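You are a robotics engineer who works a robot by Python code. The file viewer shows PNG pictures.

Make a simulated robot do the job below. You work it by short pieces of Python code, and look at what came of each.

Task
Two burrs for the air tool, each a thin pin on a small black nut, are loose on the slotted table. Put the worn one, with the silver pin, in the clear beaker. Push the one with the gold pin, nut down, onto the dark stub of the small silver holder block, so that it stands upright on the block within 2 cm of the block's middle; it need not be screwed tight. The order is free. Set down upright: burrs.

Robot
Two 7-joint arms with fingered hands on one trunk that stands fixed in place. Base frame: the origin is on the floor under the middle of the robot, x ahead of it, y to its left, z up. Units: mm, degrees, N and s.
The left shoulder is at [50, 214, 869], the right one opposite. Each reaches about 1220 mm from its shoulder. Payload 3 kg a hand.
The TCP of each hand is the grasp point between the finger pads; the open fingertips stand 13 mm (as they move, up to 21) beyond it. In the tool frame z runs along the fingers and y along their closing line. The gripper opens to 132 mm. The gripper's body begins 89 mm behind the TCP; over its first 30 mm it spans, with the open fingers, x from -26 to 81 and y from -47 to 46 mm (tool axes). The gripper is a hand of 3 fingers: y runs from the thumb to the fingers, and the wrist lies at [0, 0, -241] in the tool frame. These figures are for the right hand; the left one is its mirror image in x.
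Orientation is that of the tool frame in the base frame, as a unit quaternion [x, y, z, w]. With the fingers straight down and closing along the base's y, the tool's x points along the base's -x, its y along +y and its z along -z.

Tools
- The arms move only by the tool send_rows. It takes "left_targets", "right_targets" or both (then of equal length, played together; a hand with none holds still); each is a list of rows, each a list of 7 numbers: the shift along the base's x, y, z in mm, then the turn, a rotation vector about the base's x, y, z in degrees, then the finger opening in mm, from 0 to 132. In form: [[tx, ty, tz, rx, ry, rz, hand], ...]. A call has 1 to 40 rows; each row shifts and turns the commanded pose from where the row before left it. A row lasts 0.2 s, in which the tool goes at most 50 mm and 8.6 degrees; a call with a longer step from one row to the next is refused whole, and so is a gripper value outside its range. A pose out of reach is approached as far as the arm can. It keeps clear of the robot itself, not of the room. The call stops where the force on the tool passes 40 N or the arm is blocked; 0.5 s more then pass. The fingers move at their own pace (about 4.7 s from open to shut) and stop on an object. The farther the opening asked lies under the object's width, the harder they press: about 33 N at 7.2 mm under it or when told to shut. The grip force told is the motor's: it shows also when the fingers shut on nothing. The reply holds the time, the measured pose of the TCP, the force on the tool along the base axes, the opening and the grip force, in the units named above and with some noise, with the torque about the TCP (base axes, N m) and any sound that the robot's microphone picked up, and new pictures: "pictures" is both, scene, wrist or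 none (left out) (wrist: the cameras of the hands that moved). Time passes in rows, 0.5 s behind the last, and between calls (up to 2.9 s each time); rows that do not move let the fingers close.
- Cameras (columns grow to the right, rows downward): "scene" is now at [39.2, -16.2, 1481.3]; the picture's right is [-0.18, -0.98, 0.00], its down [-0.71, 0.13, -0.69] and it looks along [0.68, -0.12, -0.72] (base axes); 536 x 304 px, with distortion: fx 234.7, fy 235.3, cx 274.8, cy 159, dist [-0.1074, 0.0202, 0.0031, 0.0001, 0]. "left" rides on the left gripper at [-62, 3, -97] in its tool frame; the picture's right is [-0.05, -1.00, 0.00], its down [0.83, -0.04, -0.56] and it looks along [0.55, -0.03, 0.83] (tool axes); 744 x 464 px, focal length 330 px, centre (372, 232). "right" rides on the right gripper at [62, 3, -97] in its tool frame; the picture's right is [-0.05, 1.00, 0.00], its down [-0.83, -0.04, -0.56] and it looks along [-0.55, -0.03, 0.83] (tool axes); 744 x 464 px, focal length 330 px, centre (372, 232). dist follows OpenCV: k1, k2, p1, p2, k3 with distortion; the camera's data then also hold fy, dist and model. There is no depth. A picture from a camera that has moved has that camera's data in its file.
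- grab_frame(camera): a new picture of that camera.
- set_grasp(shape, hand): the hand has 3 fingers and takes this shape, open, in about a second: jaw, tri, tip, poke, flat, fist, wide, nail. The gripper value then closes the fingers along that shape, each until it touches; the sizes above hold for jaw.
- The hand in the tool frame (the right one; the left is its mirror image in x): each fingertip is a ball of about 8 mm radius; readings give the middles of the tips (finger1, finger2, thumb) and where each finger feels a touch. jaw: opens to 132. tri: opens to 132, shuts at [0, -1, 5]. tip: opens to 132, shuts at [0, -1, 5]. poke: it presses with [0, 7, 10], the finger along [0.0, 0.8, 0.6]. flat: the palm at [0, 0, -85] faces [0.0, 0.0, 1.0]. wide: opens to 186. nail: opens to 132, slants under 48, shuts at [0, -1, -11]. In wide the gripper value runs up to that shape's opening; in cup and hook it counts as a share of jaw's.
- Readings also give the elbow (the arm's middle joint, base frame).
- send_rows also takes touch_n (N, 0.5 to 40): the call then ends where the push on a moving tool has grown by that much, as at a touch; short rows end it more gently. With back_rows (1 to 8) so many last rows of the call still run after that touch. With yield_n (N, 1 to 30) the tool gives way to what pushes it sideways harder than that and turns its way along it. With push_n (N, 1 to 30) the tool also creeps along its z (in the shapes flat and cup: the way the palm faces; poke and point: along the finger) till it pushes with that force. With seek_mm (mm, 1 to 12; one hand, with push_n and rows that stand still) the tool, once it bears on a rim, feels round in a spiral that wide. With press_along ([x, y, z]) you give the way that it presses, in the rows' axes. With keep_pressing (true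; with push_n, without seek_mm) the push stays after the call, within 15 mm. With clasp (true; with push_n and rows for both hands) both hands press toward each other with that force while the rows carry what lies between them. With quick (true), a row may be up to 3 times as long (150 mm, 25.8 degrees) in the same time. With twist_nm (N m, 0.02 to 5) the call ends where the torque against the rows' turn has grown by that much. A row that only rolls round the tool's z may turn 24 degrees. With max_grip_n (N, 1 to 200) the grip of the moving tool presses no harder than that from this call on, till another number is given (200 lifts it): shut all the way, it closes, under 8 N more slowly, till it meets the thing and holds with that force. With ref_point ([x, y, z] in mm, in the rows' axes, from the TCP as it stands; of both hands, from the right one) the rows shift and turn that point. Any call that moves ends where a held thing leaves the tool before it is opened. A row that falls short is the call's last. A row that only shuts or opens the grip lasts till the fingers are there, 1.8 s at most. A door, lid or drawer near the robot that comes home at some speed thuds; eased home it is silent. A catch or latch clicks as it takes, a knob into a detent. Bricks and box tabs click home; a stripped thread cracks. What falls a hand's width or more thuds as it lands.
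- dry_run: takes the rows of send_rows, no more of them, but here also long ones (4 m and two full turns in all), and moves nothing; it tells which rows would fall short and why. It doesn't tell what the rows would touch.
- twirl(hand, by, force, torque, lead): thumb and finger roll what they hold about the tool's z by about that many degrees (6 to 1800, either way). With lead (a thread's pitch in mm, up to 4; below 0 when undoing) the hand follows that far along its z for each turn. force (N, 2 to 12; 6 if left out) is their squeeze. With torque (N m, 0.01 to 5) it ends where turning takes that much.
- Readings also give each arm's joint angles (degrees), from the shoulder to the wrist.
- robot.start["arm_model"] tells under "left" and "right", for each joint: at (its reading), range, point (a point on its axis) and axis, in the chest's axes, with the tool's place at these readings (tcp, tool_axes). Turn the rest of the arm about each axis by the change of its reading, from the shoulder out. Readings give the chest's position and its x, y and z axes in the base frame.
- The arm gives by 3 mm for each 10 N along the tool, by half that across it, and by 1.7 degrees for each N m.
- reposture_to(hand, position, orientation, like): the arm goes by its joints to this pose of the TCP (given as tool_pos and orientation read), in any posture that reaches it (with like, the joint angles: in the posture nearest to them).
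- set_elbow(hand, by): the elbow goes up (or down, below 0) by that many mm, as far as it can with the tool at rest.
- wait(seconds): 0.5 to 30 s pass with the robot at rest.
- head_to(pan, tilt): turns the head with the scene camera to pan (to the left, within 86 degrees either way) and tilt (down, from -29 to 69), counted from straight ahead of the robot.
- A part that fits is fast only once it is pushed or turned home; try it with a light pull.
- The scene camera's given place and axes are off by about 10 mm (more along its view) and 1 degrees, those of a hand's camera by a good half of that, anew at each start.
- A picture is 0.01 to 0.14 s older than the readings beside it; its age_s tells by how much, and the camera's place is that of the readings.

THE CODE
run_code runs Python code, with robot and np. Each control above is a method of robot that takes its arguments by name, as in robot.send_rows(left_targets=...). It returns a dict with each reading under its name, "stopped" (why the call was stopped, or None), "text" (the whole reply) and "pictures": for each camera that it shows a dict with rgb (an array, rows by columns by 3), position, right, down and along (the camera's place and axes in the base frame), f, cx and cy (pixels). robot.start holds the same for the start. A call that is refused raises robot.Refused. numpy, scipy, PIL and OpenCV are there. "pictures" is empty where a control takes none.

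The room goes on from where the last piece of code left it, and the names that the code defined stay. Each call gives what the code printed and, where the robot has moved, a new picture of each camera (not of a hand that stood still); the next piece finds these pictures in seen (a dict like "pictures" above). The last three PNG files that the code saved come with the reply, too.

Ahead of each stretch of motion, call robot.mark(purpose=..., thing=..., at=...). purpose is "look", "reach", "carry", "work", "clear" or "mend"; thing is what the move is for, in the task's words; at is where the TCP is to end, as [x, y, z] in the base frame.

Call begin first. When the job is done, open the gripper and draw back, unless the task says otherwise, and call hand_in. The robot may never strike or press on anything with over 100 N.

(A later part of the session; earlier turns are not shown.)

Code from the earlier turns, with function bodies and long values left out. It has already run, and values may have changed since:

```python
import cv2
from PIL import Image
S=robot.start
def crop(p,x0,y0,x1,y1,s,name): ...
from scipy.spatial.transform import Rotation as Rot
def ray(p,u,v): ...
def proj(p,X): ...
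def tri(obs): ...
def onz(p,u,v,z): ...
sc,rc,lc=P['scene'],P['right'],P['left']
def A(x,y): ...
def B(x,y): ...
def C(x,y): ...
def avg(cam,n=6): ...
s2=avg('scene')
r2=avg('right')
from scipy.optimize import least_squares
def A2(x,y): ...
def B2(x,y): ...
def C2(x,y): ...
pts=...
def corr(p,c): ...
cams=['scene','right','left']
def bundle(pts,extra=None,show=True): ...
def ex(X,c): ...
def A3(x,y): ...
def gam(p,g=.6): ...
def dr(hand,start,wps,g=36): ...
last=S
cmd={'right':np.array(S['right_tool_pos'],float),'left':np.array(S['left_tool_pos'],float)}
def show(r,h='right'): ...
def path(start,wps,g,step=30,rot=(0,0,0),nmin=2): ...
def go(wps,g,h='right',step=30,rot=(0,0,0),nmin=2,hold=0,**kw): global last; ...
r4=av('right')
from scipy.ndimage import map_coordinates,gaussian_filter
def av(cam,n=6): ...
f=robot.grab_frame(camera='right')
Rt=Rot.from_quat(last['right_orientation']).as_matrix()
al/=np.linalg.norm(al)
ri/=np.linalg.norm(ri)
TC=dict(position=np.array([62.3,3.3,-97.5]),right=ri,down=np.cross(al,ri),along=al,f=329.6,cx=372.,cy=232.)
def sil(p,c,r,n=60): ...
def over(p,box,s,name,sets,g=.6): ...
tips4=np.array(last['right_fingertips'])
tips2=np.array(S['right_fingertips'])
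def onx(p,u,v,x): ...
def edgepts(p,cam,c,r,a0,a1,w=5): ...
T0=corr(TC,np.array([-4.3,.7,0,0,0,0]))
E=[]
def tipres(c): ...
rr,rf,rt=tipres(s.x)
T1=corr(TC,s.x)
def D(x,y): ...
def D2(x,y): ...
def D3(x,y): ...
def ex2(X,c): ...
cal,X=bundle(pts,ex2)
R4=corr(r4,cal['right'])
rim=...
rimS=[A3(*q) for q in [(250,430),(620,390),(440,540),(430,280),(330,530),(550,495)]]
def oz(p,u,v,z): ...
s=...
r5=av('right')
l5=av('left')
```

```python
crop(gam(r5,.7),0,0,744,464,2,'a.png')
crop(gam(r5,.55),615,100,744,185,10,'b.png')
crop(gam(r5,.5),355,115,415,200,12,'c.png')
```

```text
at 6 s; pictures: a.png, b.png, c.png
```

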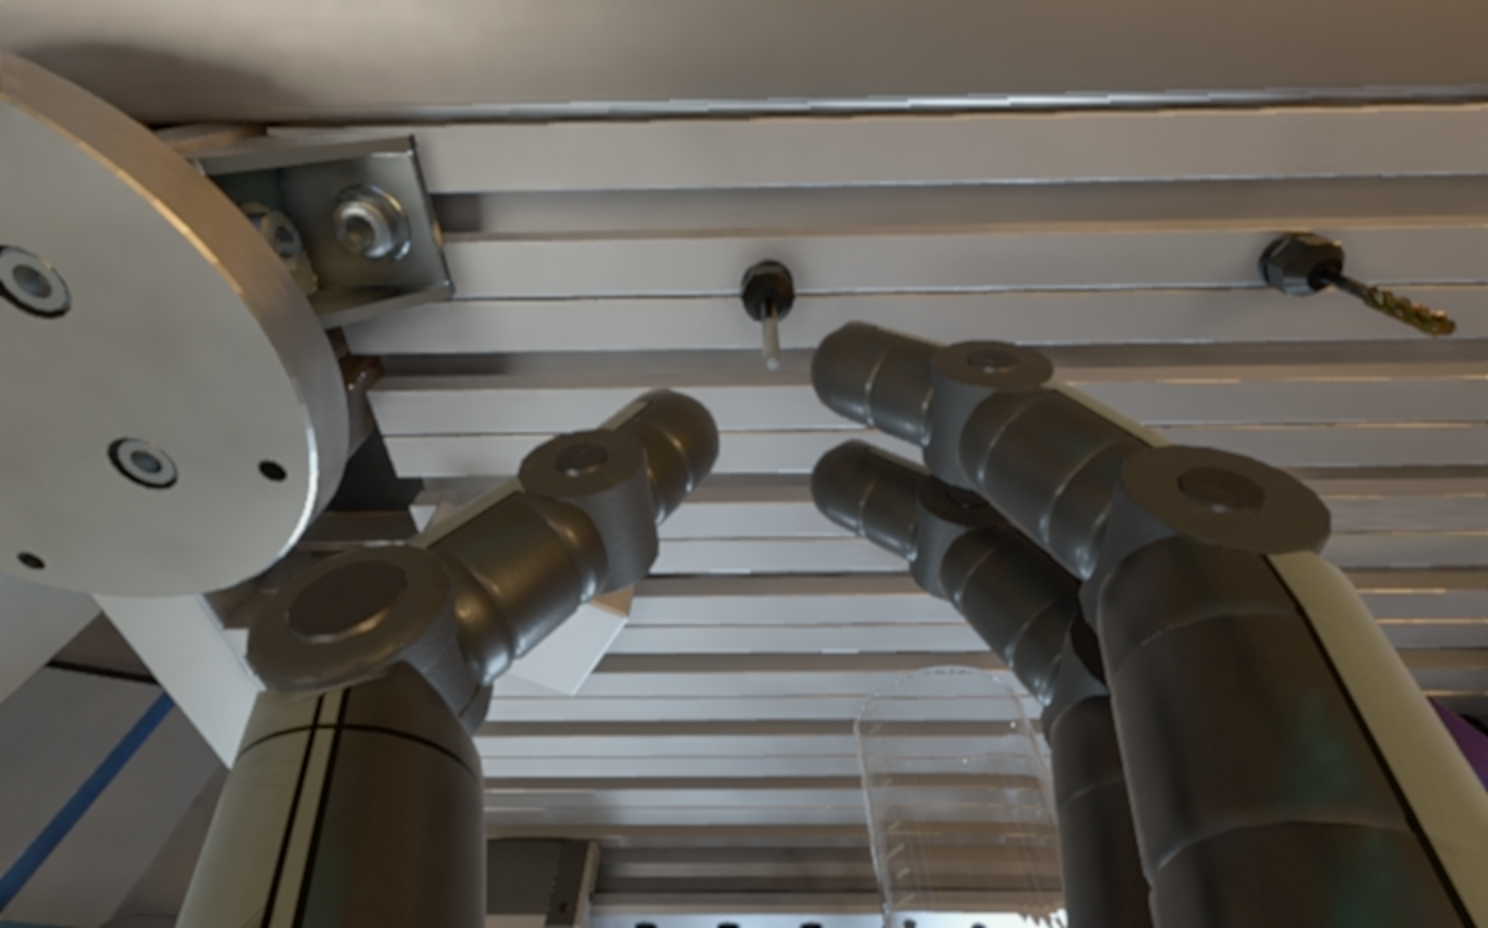

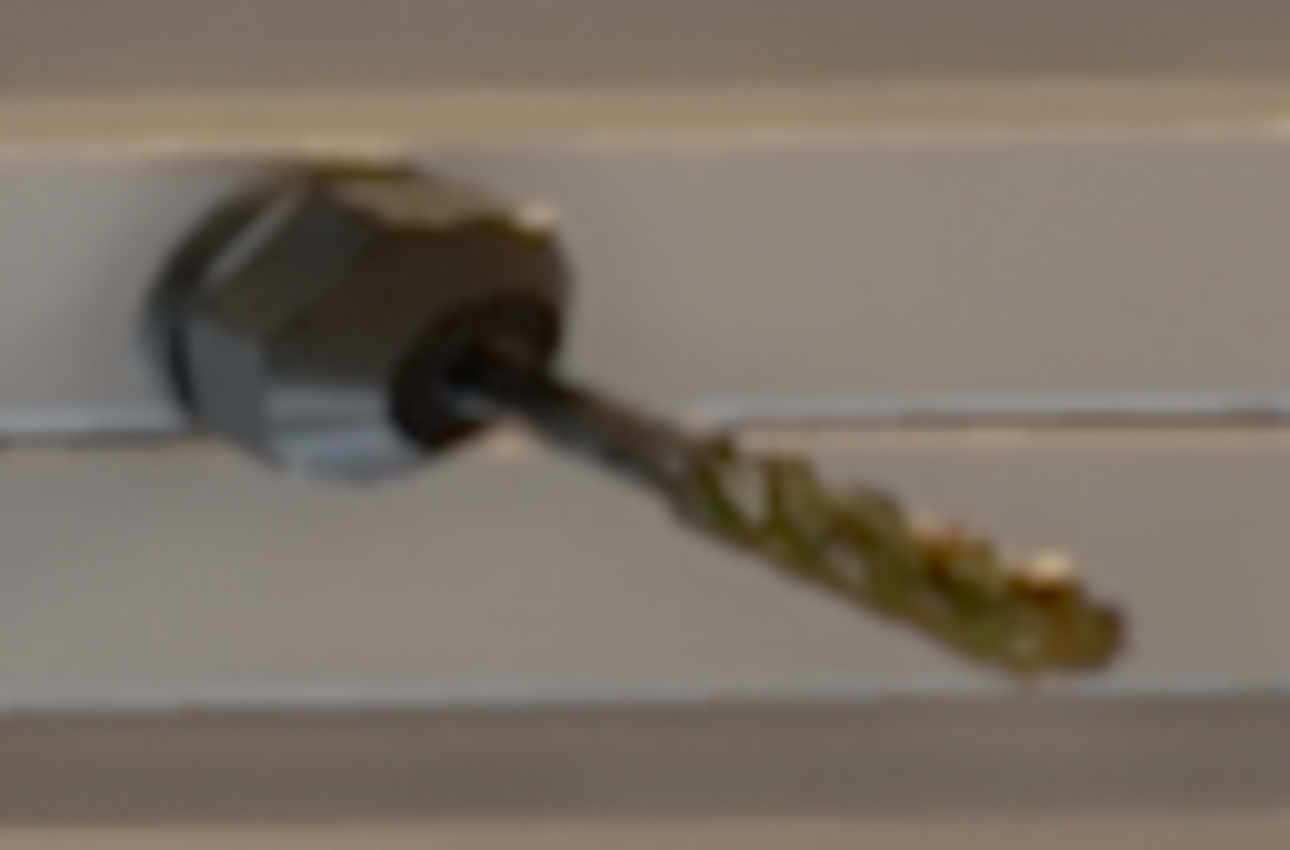

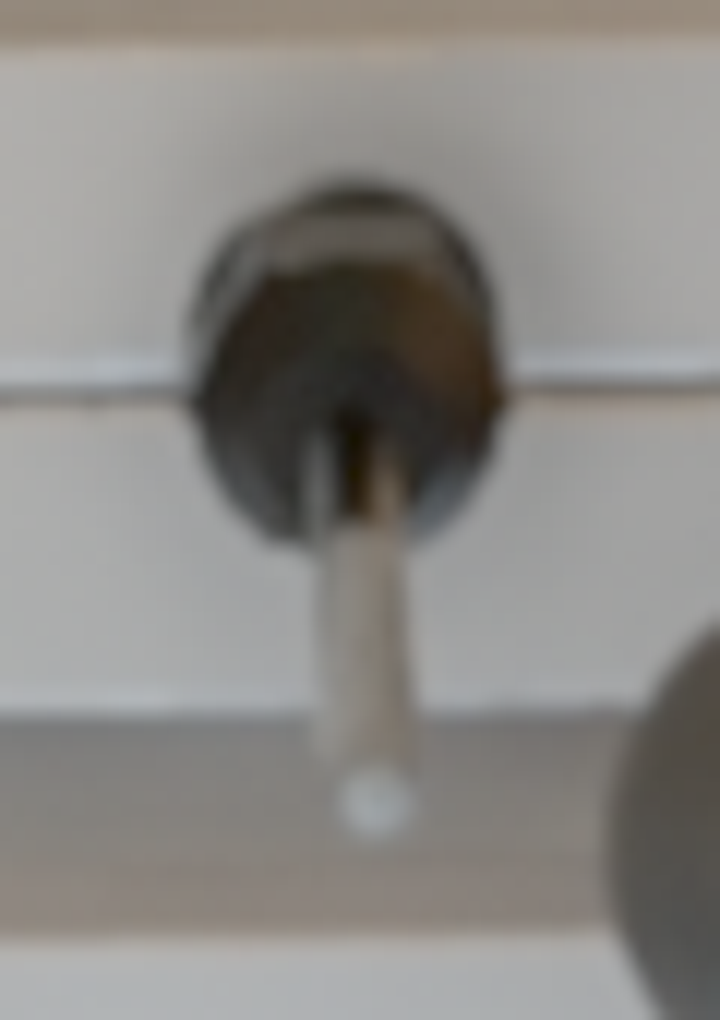

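```python
def F(x,y):return (r5,x/2-.5,y/2-.5)
def F2(x,y):return (r5,615+x/10-.5,100+y/10-.5)
def F3(x,y):return (r5,355+x/12-.5,115+y/12-.5)
for k,o in dict(d2=F(272,470),d3=F(31,561),e1=F(30,282),e2=F(143,463),b1=F(628,617),b2=F(574,695),k1=F(413,136),gn=F2(350,312),gt=F2(1078,635),sn=F3(346,362),st=F3(376,803)).items(): pts[k].append(o)
tips5=np.array(last['right_fingertips'])
def bundle2(pts,extra=None,names_show=None):
    names=list(pts);X0=np.array([X[n] if n in X else tri(pts[n])[0] for n in names])
    key=lambda p:tuple(np.round(p['position']))
    views=sorted({key(o[0]) for n in names for o in pts[n] if o[0]['name']=='right'});nv=len(views);n0=18+6*nv
    allp={id(o[0]):o[0] for n in names for o in pts[n]}
    def cams_(x):
        c={n:x[6*i:6*i+6] for i,n in enumerate(cams)}
        dv={v:x[18+6*i:24+6*i] for i,v in enumerate(views)}
        return c,{i:corr(p,c[p['name']]+dv.get(key(p),0)) for i,p in allp.items()}
    def res(x):
        c,cp=cams_(x);Xs=dict(zip(names,x[n0:].reshape(-1,3)))
        r=list(c['scene']/[12,12,14,1,1,1])+list(c['right']/[4,4,6,.5,.5,.5])+list(c['left']/[4,4,6,.5,.5,.5])
        r+=list(x[18:n0]/np.tile([.35,.35,.35,.06,.06,.06],nv))
        for n in names:
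            for p,u,v in pts[n]:
                dd=np.linalg.norm(Xs[n]-p['position'])
                r+=list((proj(cp[id(p)],Xs[n])-[u,v])/np.hypot(.35,.25*p['f']/dd))
        if extra: r+=list(extra(Xs,c))
        return np.array(r)
    s=least_squares(res,np.r_[np.concatenate([cal[n] for n in cams]),np.zeros(6*nv),X0.ravel()],loss='soft_l1',max_nfev=15)
    c,cp=cams_(s.x);Xs=dict(zip(names,s.x[n0:].reshape(-1,3)))
    sd=np.sqrt(np.diag(np.linalg.inv(s.jac.T@s.jac)))
    print('cost',s.cost,len(s.fun),'right',c['right'].round(2),sd[6:12].round(2))
    for i,n in enumerate(names):
        if n in names_show:print(n,Xs[n].round(1),sd[n0+3*i:n0+3+3*i].round(1))
    return c,Xs,cp
NS=['gn','gt','sn','st','stub','b1','b2','k1','d1']
_=bundle2(pts,ex,NS)
def ex2(X,c): return ex(X,c)+list(tipres(c['right'])[0][::5]/.7)
cal,X,cp=bundle2(pts,ex2,NS)
T1=corr(TC,cal['right'])
# inner edges of pads, in tool frame
print([onx(T1,270+u/5-.5,100+v/5-.5,x) for u,v,x in [(447,598,0),(677,420,12.2),(677,705,-12.2)]])
print([onz(T1,270+u/5-.5,100+v/5-.5,x) for u,v,x in [(447,598,4.2),(677,420,5.2),(677,705,5.2)]])
print('DIP/PIP',[onx(T1,u/2,v/2,x) for u,v,x in [(581,459,9.5),(346,600,11),(990,361,20.5),(1220,488,22),(964,500,-3.7)]])
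```

```text
cost 39.26475308999113 233 right [-2.94 -0.91  0.72 -0.6  -0.33 -0.15] [3.75 3.71 4.31 0.23 0.18 0.23]
gn [477.4 104.2 870.8] [3.8 3.6 4.6]
gt [477.2 104.1 911.6] [3.7 3.6 4.5]
sn [478.2 -26.4 870.7] [3.9 3.7 4.5]
st [478.2 -26.6 911.3] [3.8 3.7 4.4]
stub [ 582.7 -118.1  886.8] [4.2 3.9 5. ]
b1 [582.2 -76.  881.7] [4.  3.8 4.5]
b2 [ 623.1 -102.5  881.2] [4.1 3.8 4.5]
d1 [ 426.7 -164.9  909.8] [4.  3.8 4.4]
k1 [ 439.6 -106.9  865.4] [4.  3.8 4.4]
cost 42.6456524658073 247 right [-2.68 -0.56  1.   -0.28 -0.51  0.05] [1.26 0.67 1.31 0.22 0.17 0.21]
gn [477.2 104.  870.3] [1.3 1.4 1.9]
gt [477.1 103.9 911.1] [1.2 1.4 1.7]
sn [477.3 -26.5 870.2] [1.1 1.2 1.8]
st [477.4 -26.7 910.8] [1.1 1.2 1.6]
stub [ 581.3 -118.8  886. ] [1.6 1.4 2.8]
b1 [581.1 -76.7 880.7] [1.2 1.2 1.7]
b2 [ 621.8 -103.3  880.1] [1.4 1.3 1.8]
d1 [ 425.3 -164.8  909.4] [1.2 1.4 1.5]
k1 [ 438.3 -106.9  865.1] [1.2 1.3 1.7]
[array([ 0. , -8.4,  4.9]), array([12.2,  8.4,  7. ]), array([-12.2,   8.4,   7.4])]
[array([ 0.4, -8.3,  4.2]), array([13.1,  8.2,  5.2]), array([-10.6,   8.2,   5.2])]
DIP/PIP [array([  9.5, -27.3, -14.7]), array([ 11. , -47.4, -43.9]), array([ 20.5,  32.4, -11. ]), array([ 22. ,  44.3, -44.3]), array([ -3.7,  31.7, -11.5])]
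at 6 s; pictures: none, as the robot has not moved
```

```python
go([cmd['right']+[1.8,1.3,-25]],16,step=10,hold=1)
r6=av('right');R6=corr(r6,cal['right'])
over(r6,(310,130,470,290),7,'a.png',[[proj(R6,[477.4,-26.7,z]) for z in [865,880,900,906,911]],[proj(T1,[6.3,0,4.8]),proj(T1,[0,-8.4,4.2]),proj(T1,[12.2,8.4,5.2]),proj(T1,[-12.2,8.4,5.2])]])
```

```text
stopped: None t 7.0
right_tool_pos: [483.9, -26.7, 911.4]
right_orientation: [0.0, 1.0, 0.0, 0.0]
right_force: [0.1, -0.4, -0.2]
right_wrist_torque: [-0.01, -0.01, 0.03]
right_finger_gap: 14.9
right_finger_force: 0.0
right_shape: tip
right_fingertips: [[11.3, 16.2, 6.0], [-12.5, 15.8, 5.4], [0.0, -17.1, 3.8]]
right_joint angles: [-18.8, 6.1, -6.9, 27.6, 16.6, 17.4, -77.1]
right_elbow: [309.9, -66.4, 1373.9]
right joints allow a turn about the tool's z of: [270.0, -130.0]
at 7 s; pictures: scene, right, a.png
```

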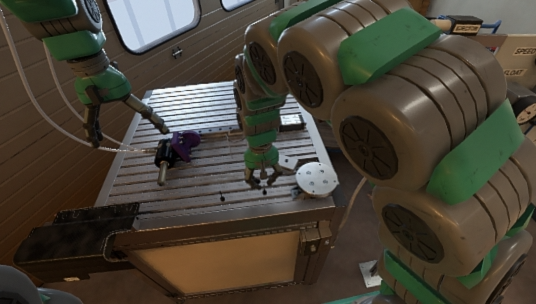

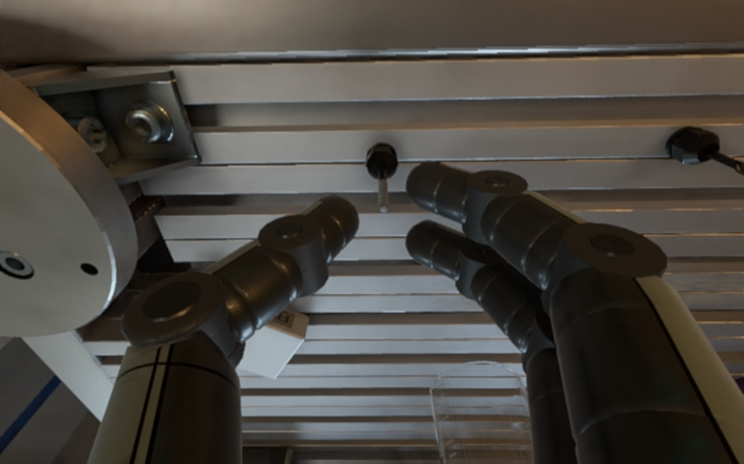

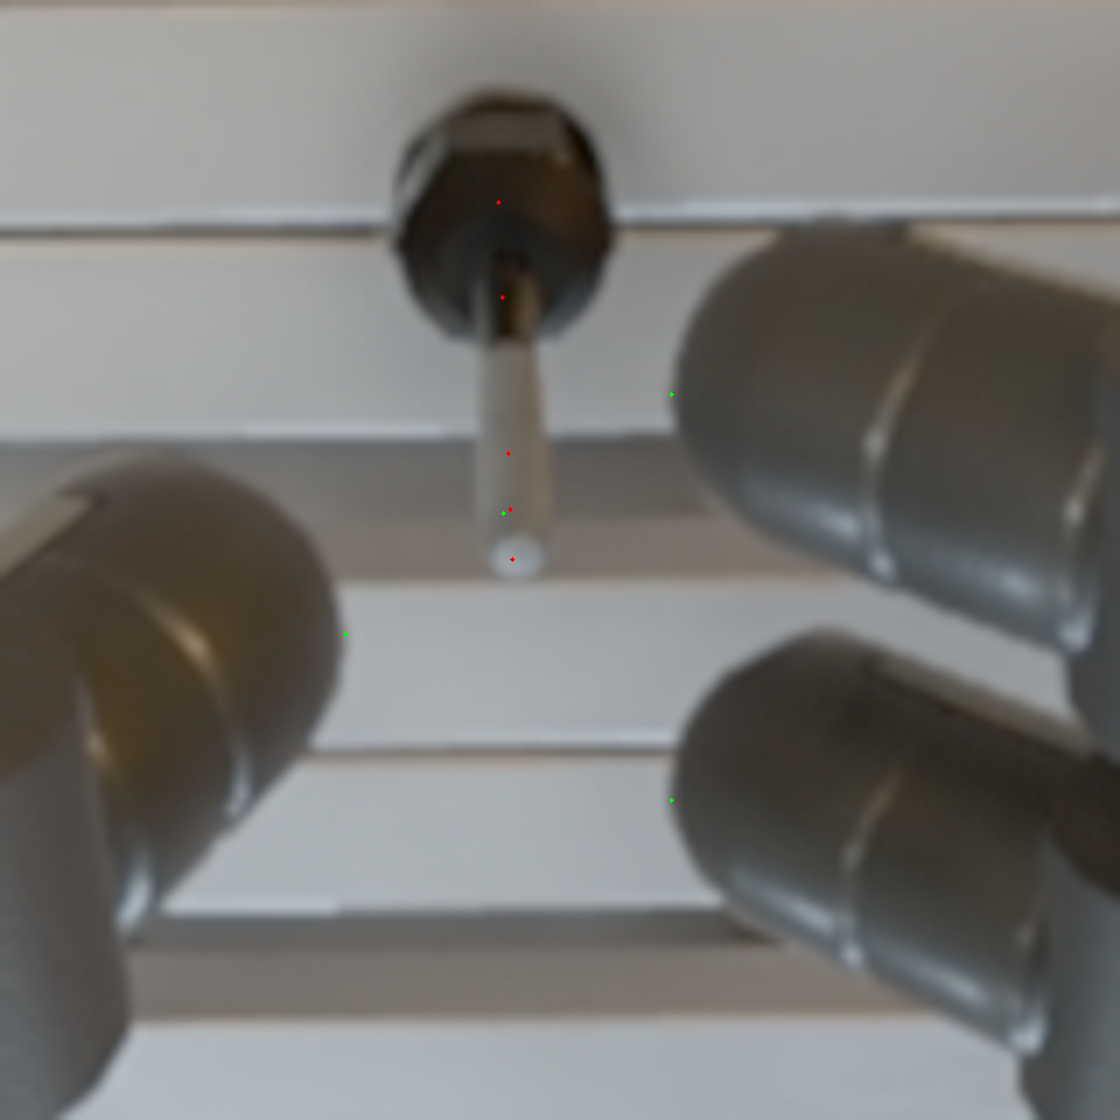

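```python
def grip(g,h='right',n=2,**kw):
    global last
    last=robot.send_rows(**{h+'_targets':[[0,0,0,0,0,0,g]]*n},**kw);show(last,h);return last
grip(0,n=3,max_grip_n=5)
r7=av('right')
crop(gam(r7,.6),310,130,470,290,7,'a.png')
```

```text
stopped: None t 8.2
right_tool_pos: [483.9, -26.6, 911.4]
right_orientation: [0.0, 1.0, 0.0, 0.0]
right_force: [0.3, -0.6, -0.9]
right_mean force: [0.03, -0.2, -0.21]
right_wrist_torque: [-0.01, 0.0, -0.01]
right_finger_gap: 0.0
right_finger_force: 4.6
right_shape: tip
right_fingertips: [[12.0, 5.4, 4.2], [-11.8, 2.6, 4.3], [-0.4, -6.7, 2.9]]
right_touch: [[6.4, 1.6, 4.0], -, [1.8, -0.7, 4.2]]
right_joint angles: [-18.8, 6.1, -6.9, 27.6, 16.6, 17.4, -77.1]
right_elbow: [309.9, -66.4, 1373.9]
right joints allow a turn about the tool's z of: [270.0, -130.0]
at 8 s; pictures: scene, right, a.png
```

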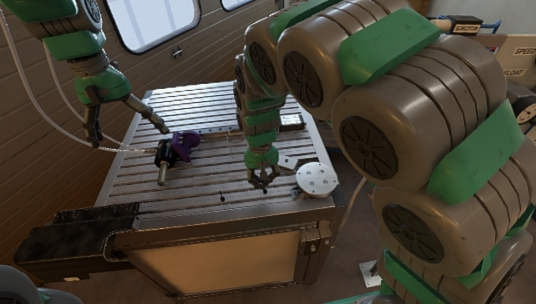

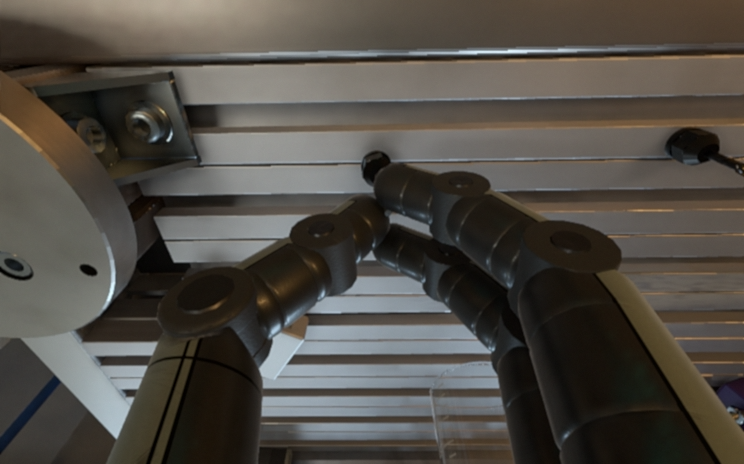

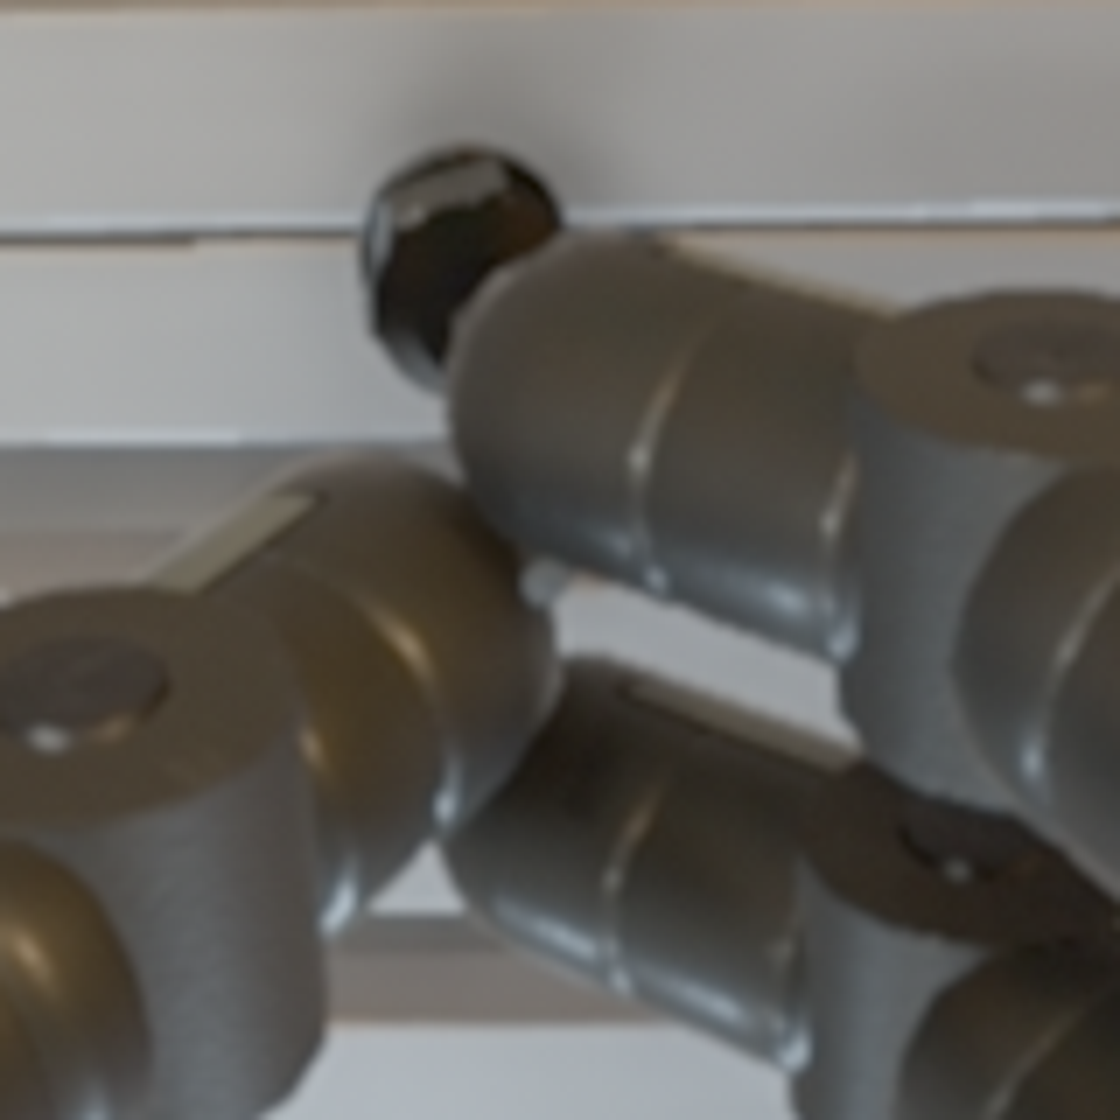

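```python
robot.mark(purpose='carry',thing='worn burr with the silver pin',at=[660,35,957])
go([cmd['right']+[0,0,14]],0,step=8)
r8=av('right');l8=av('left')
crop(gam(r8,.6),310,130,470,290,7,'a.png')
crop(gam(l8,.7),580,40,700,140,8,'b.png')
```

```text
stopped: None t 9.3
right_tool_pos: [483.2, -25.3, 924.5]
right_orientation: [0.0, 1.0, 0.0, 0.0]
right_force: [-0.7, -0.6, -0.2]
right_wrist_torque: [-0.02, -0.03, 0.03]
right_finger_gap: 0.0
right_finger_force: 3.8
right_shape: tip
right_fingertips: [[12.8, 3.4, 4.3], [-12.2, 2.8, 4.8], [-0.2, -6.2, 4.2]]
right_joint angles: [-18.7, 5.8, -7.0, 27.2, 16.4, 18.2, -76.7]
right_elbow: [306.2, -68.2, 1379.2]
right joints allow a turn about the tool's z of: [270.0, -130.0]
at 9 s; pictures: scene, right, a.png, b.png
```

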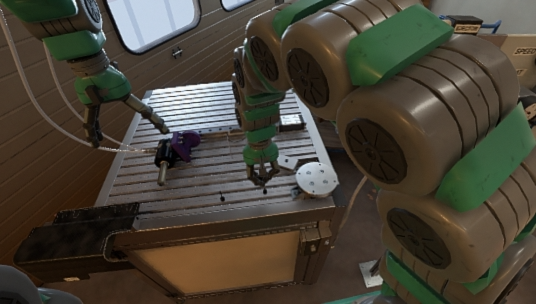

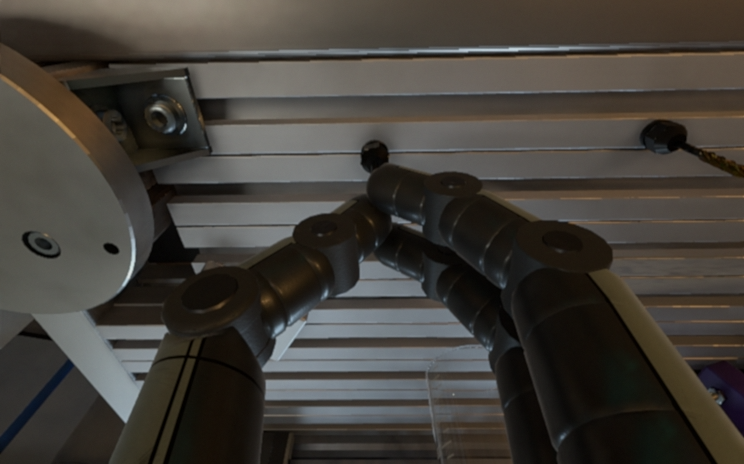

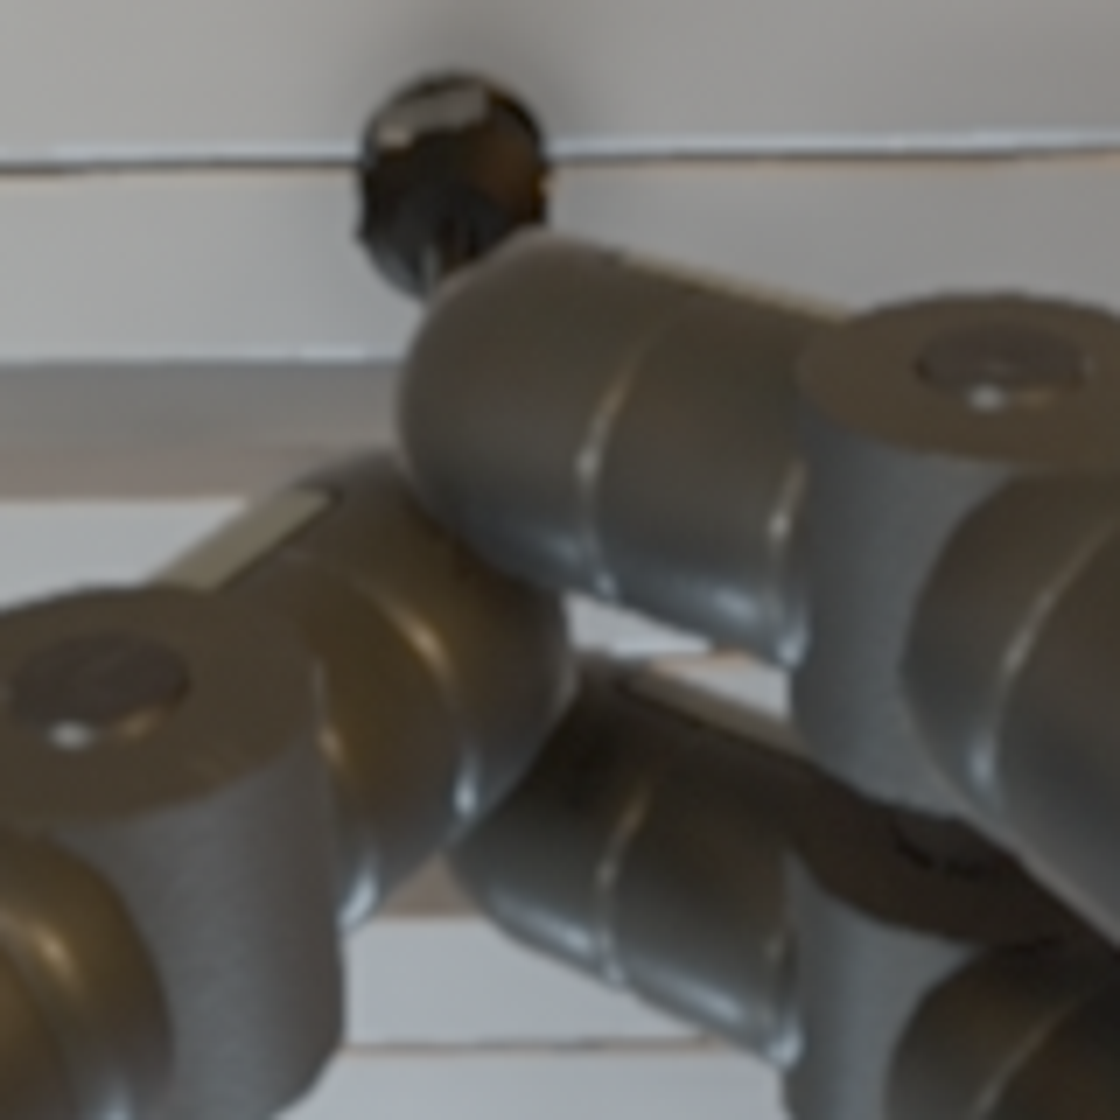

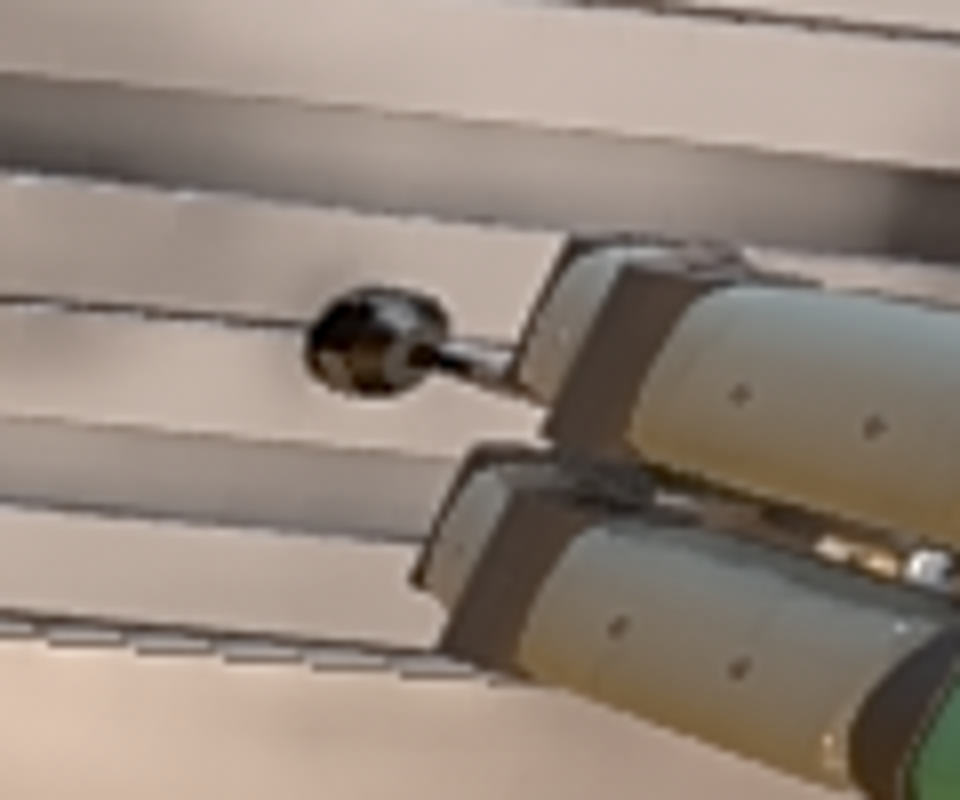

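```python
R8=corr(r8,cal['right']);R5=corr(r5,cal['right']);L8=corr(l8,cal['left']);Lc=corr(lc,cal['left'])
print('now',onz(R8,310+455/7-.5,130+186/7-.5,870.2),'before',onz(R6,310+503/7-.5,130+218/7-.5,870.2))
print('left now',onz(L8,580+376/8-.5,40+341/8-.5,870.2),'before',onz(Lc,*C(865,331)[1:],870.2))
# nut profile from the gold burr
def ring(c,r,z,n=40):return [[c[0]+r*np.cos(t),c[1]+r*np.sin(t),z] for t in np.linspace(0,2*np.pi,n,endpoint=False)]
R5=cp[id(r5)];g=X['gt'][:2]
over(r5,(615,100,744,185),10,'a.png',[[proj(R5,q) for q in ring(g,r,z)] for r,z in [(6.6,864.5),(6.9,872.5),(3.8,877),(1.7,911)]],g=.55)
# slot edges for table height
print(tri([(cp[id(r5)],*F(440,238)[1:]),(cp[id(r4)],*D(655,179)[1:])]))
for z in [861,863,865,867]: print(z,[onz(p,u,v,z)[:2] for p,u,v in [(cp[id(r2)],*B2(640,208.5)[1:]),(cp[id(r4)],*D2(50,234)[1:]),(R5,*F3(60,392)[1:]),(R6,310+200/7-.5,130+230/7-.5),(Lc,*C(980,322)[1:])]])
```

```text
now [479.  -28.2 870.2] before [476.4 -26.5 870.2]
left now [480.1 -28.2 870.2] before [477.4 -26.3 870.2]
(array([ 461.8, -108.4,  863.9]), [0.5, 0.5])
861 [array([479.6, -41.1]), array([480.8, -39.9]), array([481. , -39.4]), array([479.8, -46.8]), array([478.7, -54. ])]
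863 [array([479.3, -42. ]), array([480.3, -40.1]), array([480.3, -39.2]), array([479. , -46.5]), array([479. , -52.5])]
865 [array([479., -43.]), array([479.9, -40.3]), array([479.6, -39.1]), array([478.2, -46.2]), array([479.3, -50.9])]
867 [array([478.7, -43.9]), array([479.4, -40.5]), array([478.9, -39. ]), array([477.4, -46. ]), array([479.6, -49.4])]
at 9 s; pictures: a.png
```

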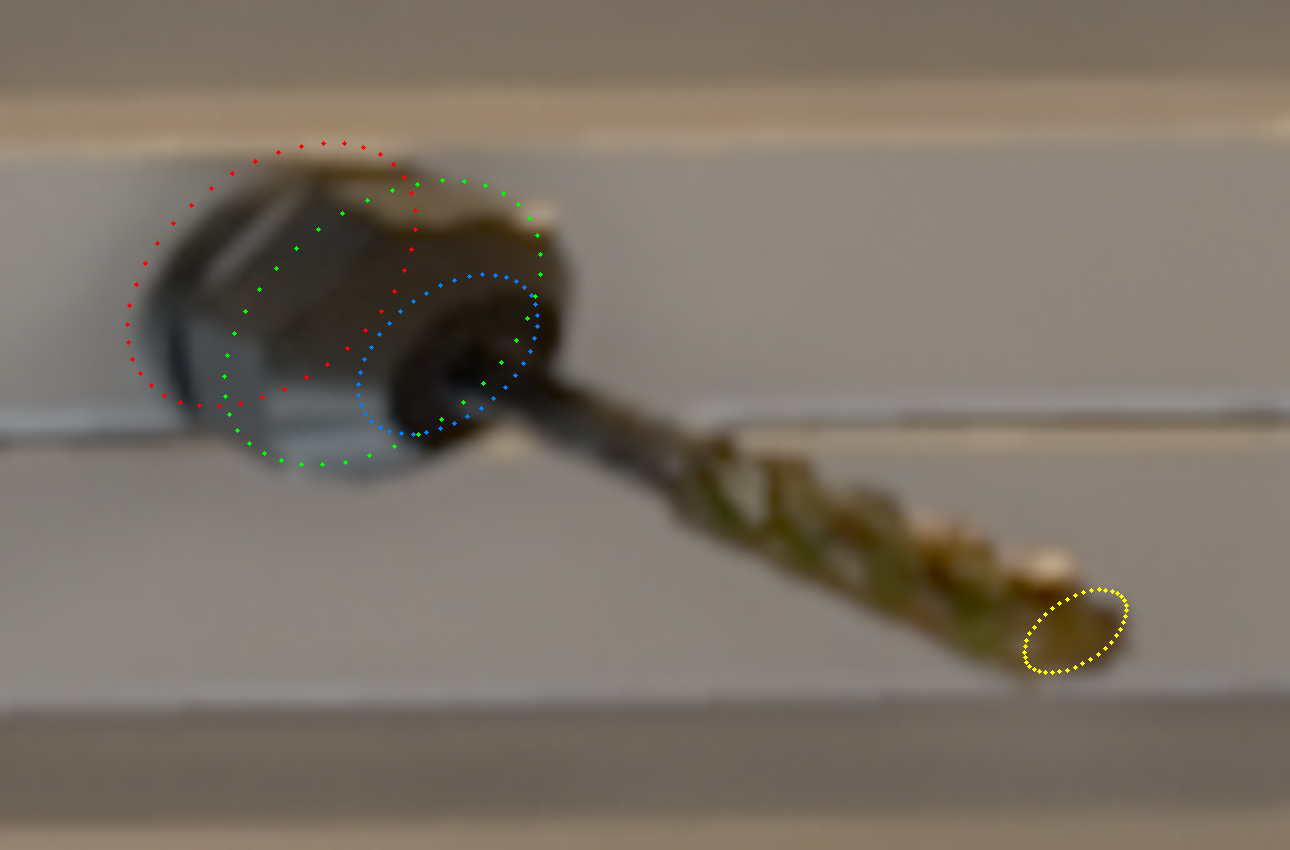

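```python
robot.mark(purpose='mend',thing='worn burr with the silver pin',at=[480,-31,878])
tg=np.array([480.3,-30.2,880.5])
rows=[[0,0,0,0,0,0,20]]+path(cmd['right'],[tg],20,step=12)
last=robot.send_rows(right_targets=rows,max_grip_n=200);show(last);cmd['right']=tg
r9=av('right');R9=corr(r9,cal['right']);l9=av('left')
over(r9,(310,130,470,290),7,'a.png',[[proj(R9,[480,-28.3,z]) for z in [865,870.2,879,911]],[proj(T1,[0,3,z]) for z in [17,11.8,3,-29]]])
```

```text
stopped: None t 11.5
right_tool_pos: [479.2, -30.7, 880.7]
right_orientation: [0.0, 1.0, 0.0, 0.0]
right_force: [-0.1, 0.1, 0.1]
right_wrist_torque: [0.03, 0.01, -0.02]
right_finger_gap: 20.4
right_finger_force: 0.1
right_shape: tip
right_fingertips: [[12.0, 18.1, 5.2], [-12.2, 18.6, 5.0], [0.4, -19.1, 3.6]]
right_joint angles: [-19.1, 6.7, -7.0, 28.6, 18.1, 15.5, -78.7]
right_elbow: [321.6, -64.5, 1356.1]
right joints allow a turn about the tool's z of: [270.0, -140.0]
at 12 s; pictures: scene, right, a.png
```

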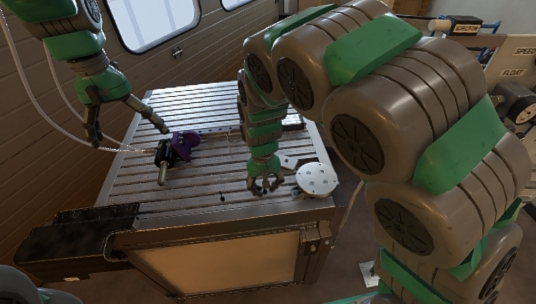

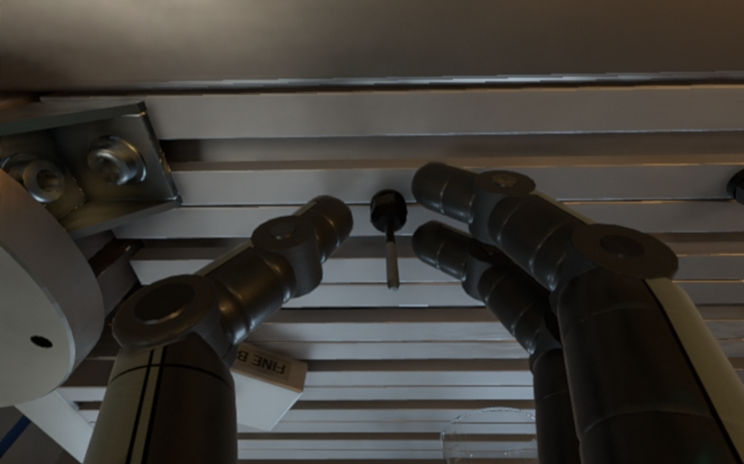

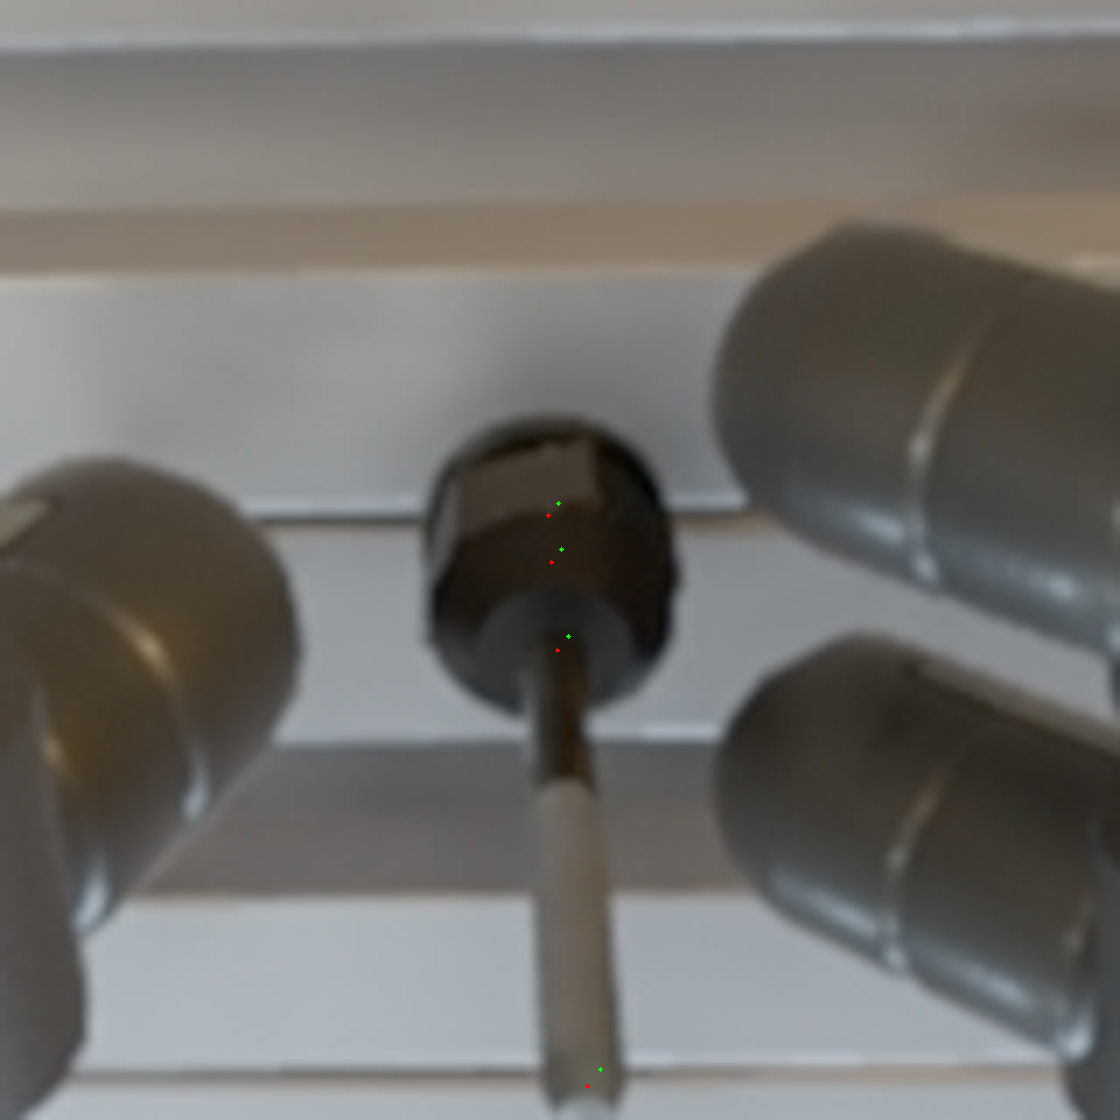

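```python
go([cmd['right']+[1.0,-0.3,-3.5]],20,step=2,touch_n=2)
grip(0,n=3,max_grip_n=7)
r10=av('right');l10=av('left')
crop(gam(r10,.5),310,150,470,310,7,'a.png')
crop(gam(l10,.7),560,30,700,140,8,'b.png')
```

```text
stopped: None t 12.4
right_tool_pos: [480.7, -31.0, 878.5]
right_orientation: [0.0, 1.0, 0.0, 0.0]
right_force: [0.0, -0.1, 0.8]
right_wrist_torque: [0.02, 0.0, -0.04]
right_finger_gap: 20.4
right_finger_force: 0.2
right_shape: tip
right_fingertips: [[12.0, 18.1, 5.2], [-12.2, 18.6, 5.0], [0.4, -19.1, 3.6]]
right_joint angles: [-19.1, 6.8, -6.9, 28.6, 18.1, 15.4, -78.8]
right_elbow: [323.0, -63.2, 1354.3]
right joints allow a turn about the tool's z of: [270.0, -140.0]
stopped: None t 14.1
right_tool_pos: [480.9, -31.1, 878.2]
right_orientation: [0.0, 1.0, 0.0, 0.0]
right_force: [0.5, 0.6, 1.3]
right_mean force: [-0.14, -0.12, 0.4]
right_wrist_torque: [0.05, 0.0, -0.01]
right_finger_gap: 2.7
right_finger_force: 4.7
right_shape: tip
right_fingertips: [[11.8, 9.1, 4.5], [-11.4, 11.7, 6.1], [-0.5, -9.9, 4.2]]
right_touch: [[4.5, 6.0, 4.8], [-6.5, 8.2, 5.9], [-1.4, -3.6, 3.6]]
right_joint angles: [-19.1, 6.8, -6.9, 28.6, 18.1, 15.4, -78.8]
right_elbow: [323.0, -63.2, 1354.3]
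right joints allow a turn about the tool's z of: [270.0, -140.0]
at 14 s; pictures: scene, right, a.png, b.png
```

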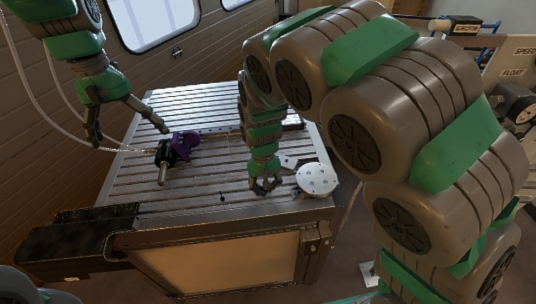

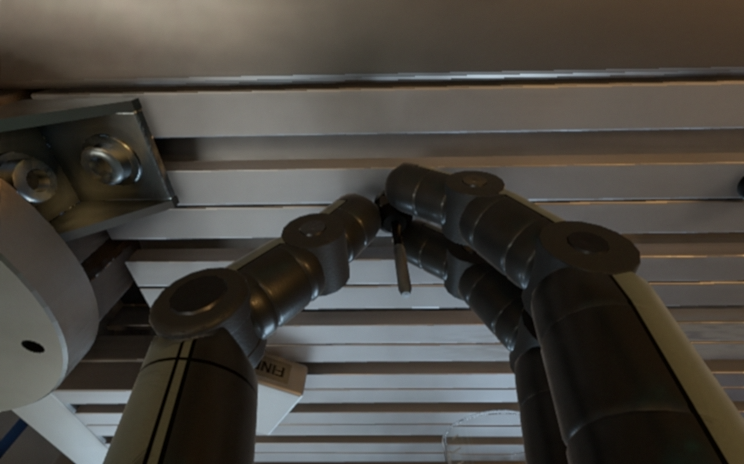

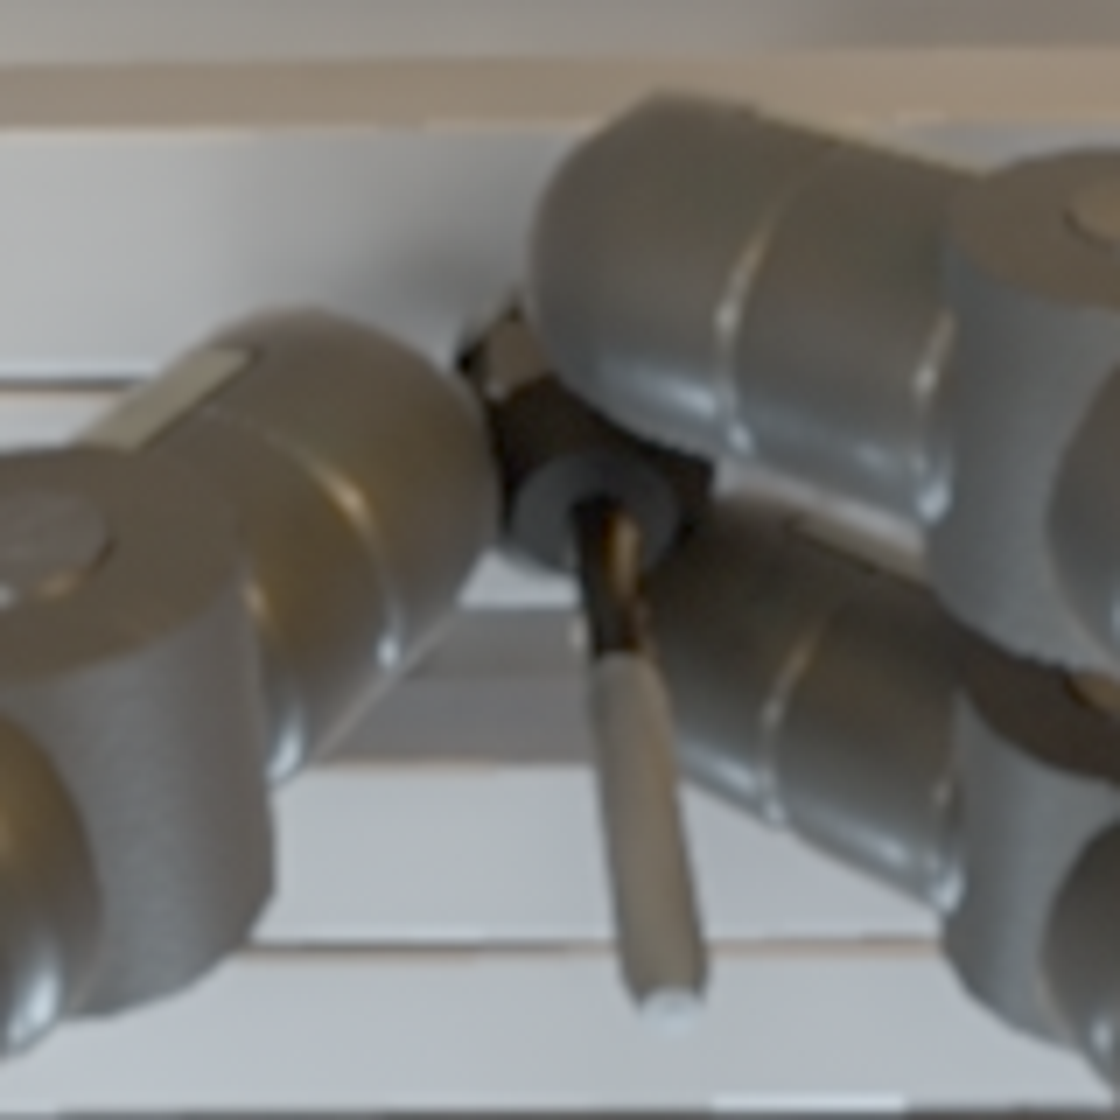

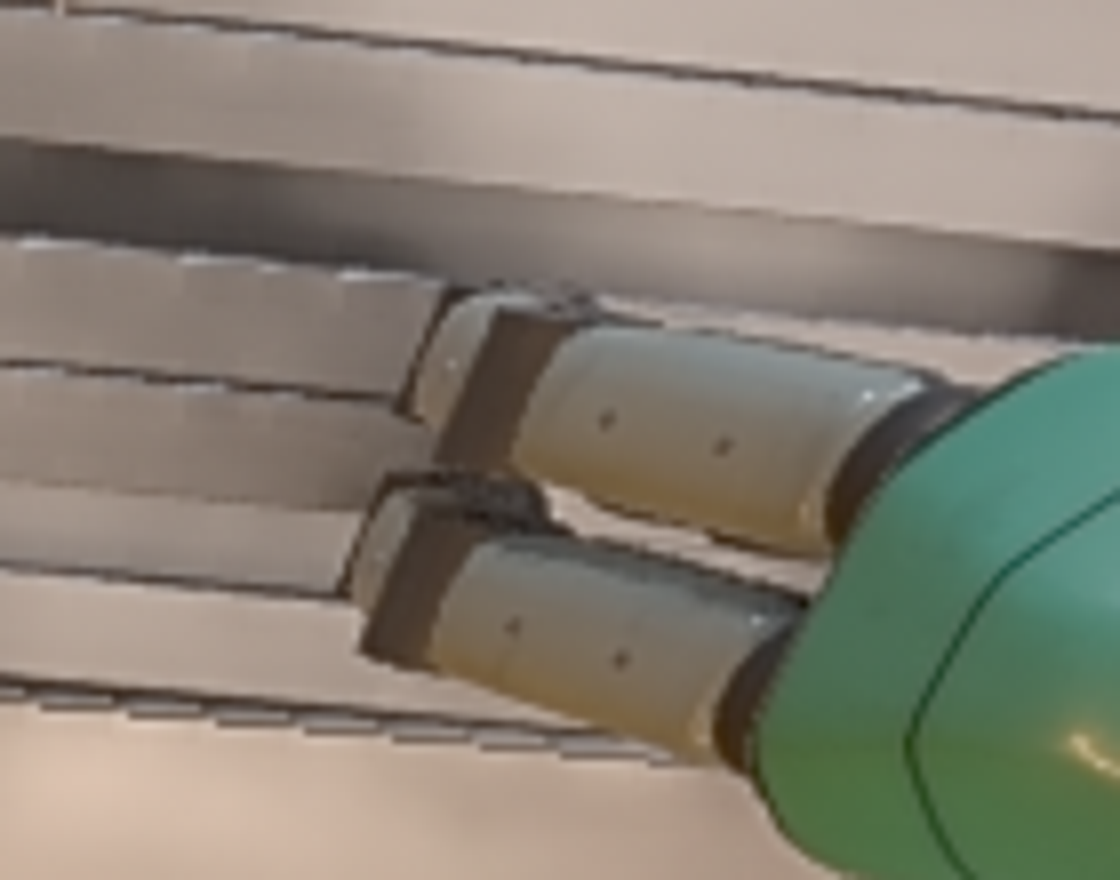

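```python
robot.mark(purpose='carry',thing='worn burr with the silver pin',at=[660,35,962])
go([cmd['right']+[0,0,25]],0,step=10)
r11=av('right');l11=av('left')
crop(gam(r11,.5),310,150,470,310,7,'a.png')
```

```text
stopped: None t 15.3
right_tool_pos: [480.9, -30.2, 903.2]
right_orientation: [0.0, 1.0, 0.0, 0.0]
right_force: [-0.2, 0.0, -0.3]
right_wrist_torque: [0.01, 0.03, -0.04]
right_finger_gap: 2.9
right_finger_force: 5.4
right_shape: tip
right_fingertips: [[12.1, 7.7, 5.2], [-11.4, 11.7, 6.1], [-0.5, -9.9, 4.2]]
right_touch: [[4.7, 6.1, 3.9], [-6.4, 8.2, 5.1], [-1.3, -2.6, 5.1]]
right_joint angles: [-18.5, 6.1, -7.1, 28.0, 17.6, 16.8, -78.3]
right_elbow: [311.8, -65.2, 1369.1]
right joints allow a turn about the tool's z of: [270.0, -130.0]
at 15 s; pictures: scene, right, a.png
```

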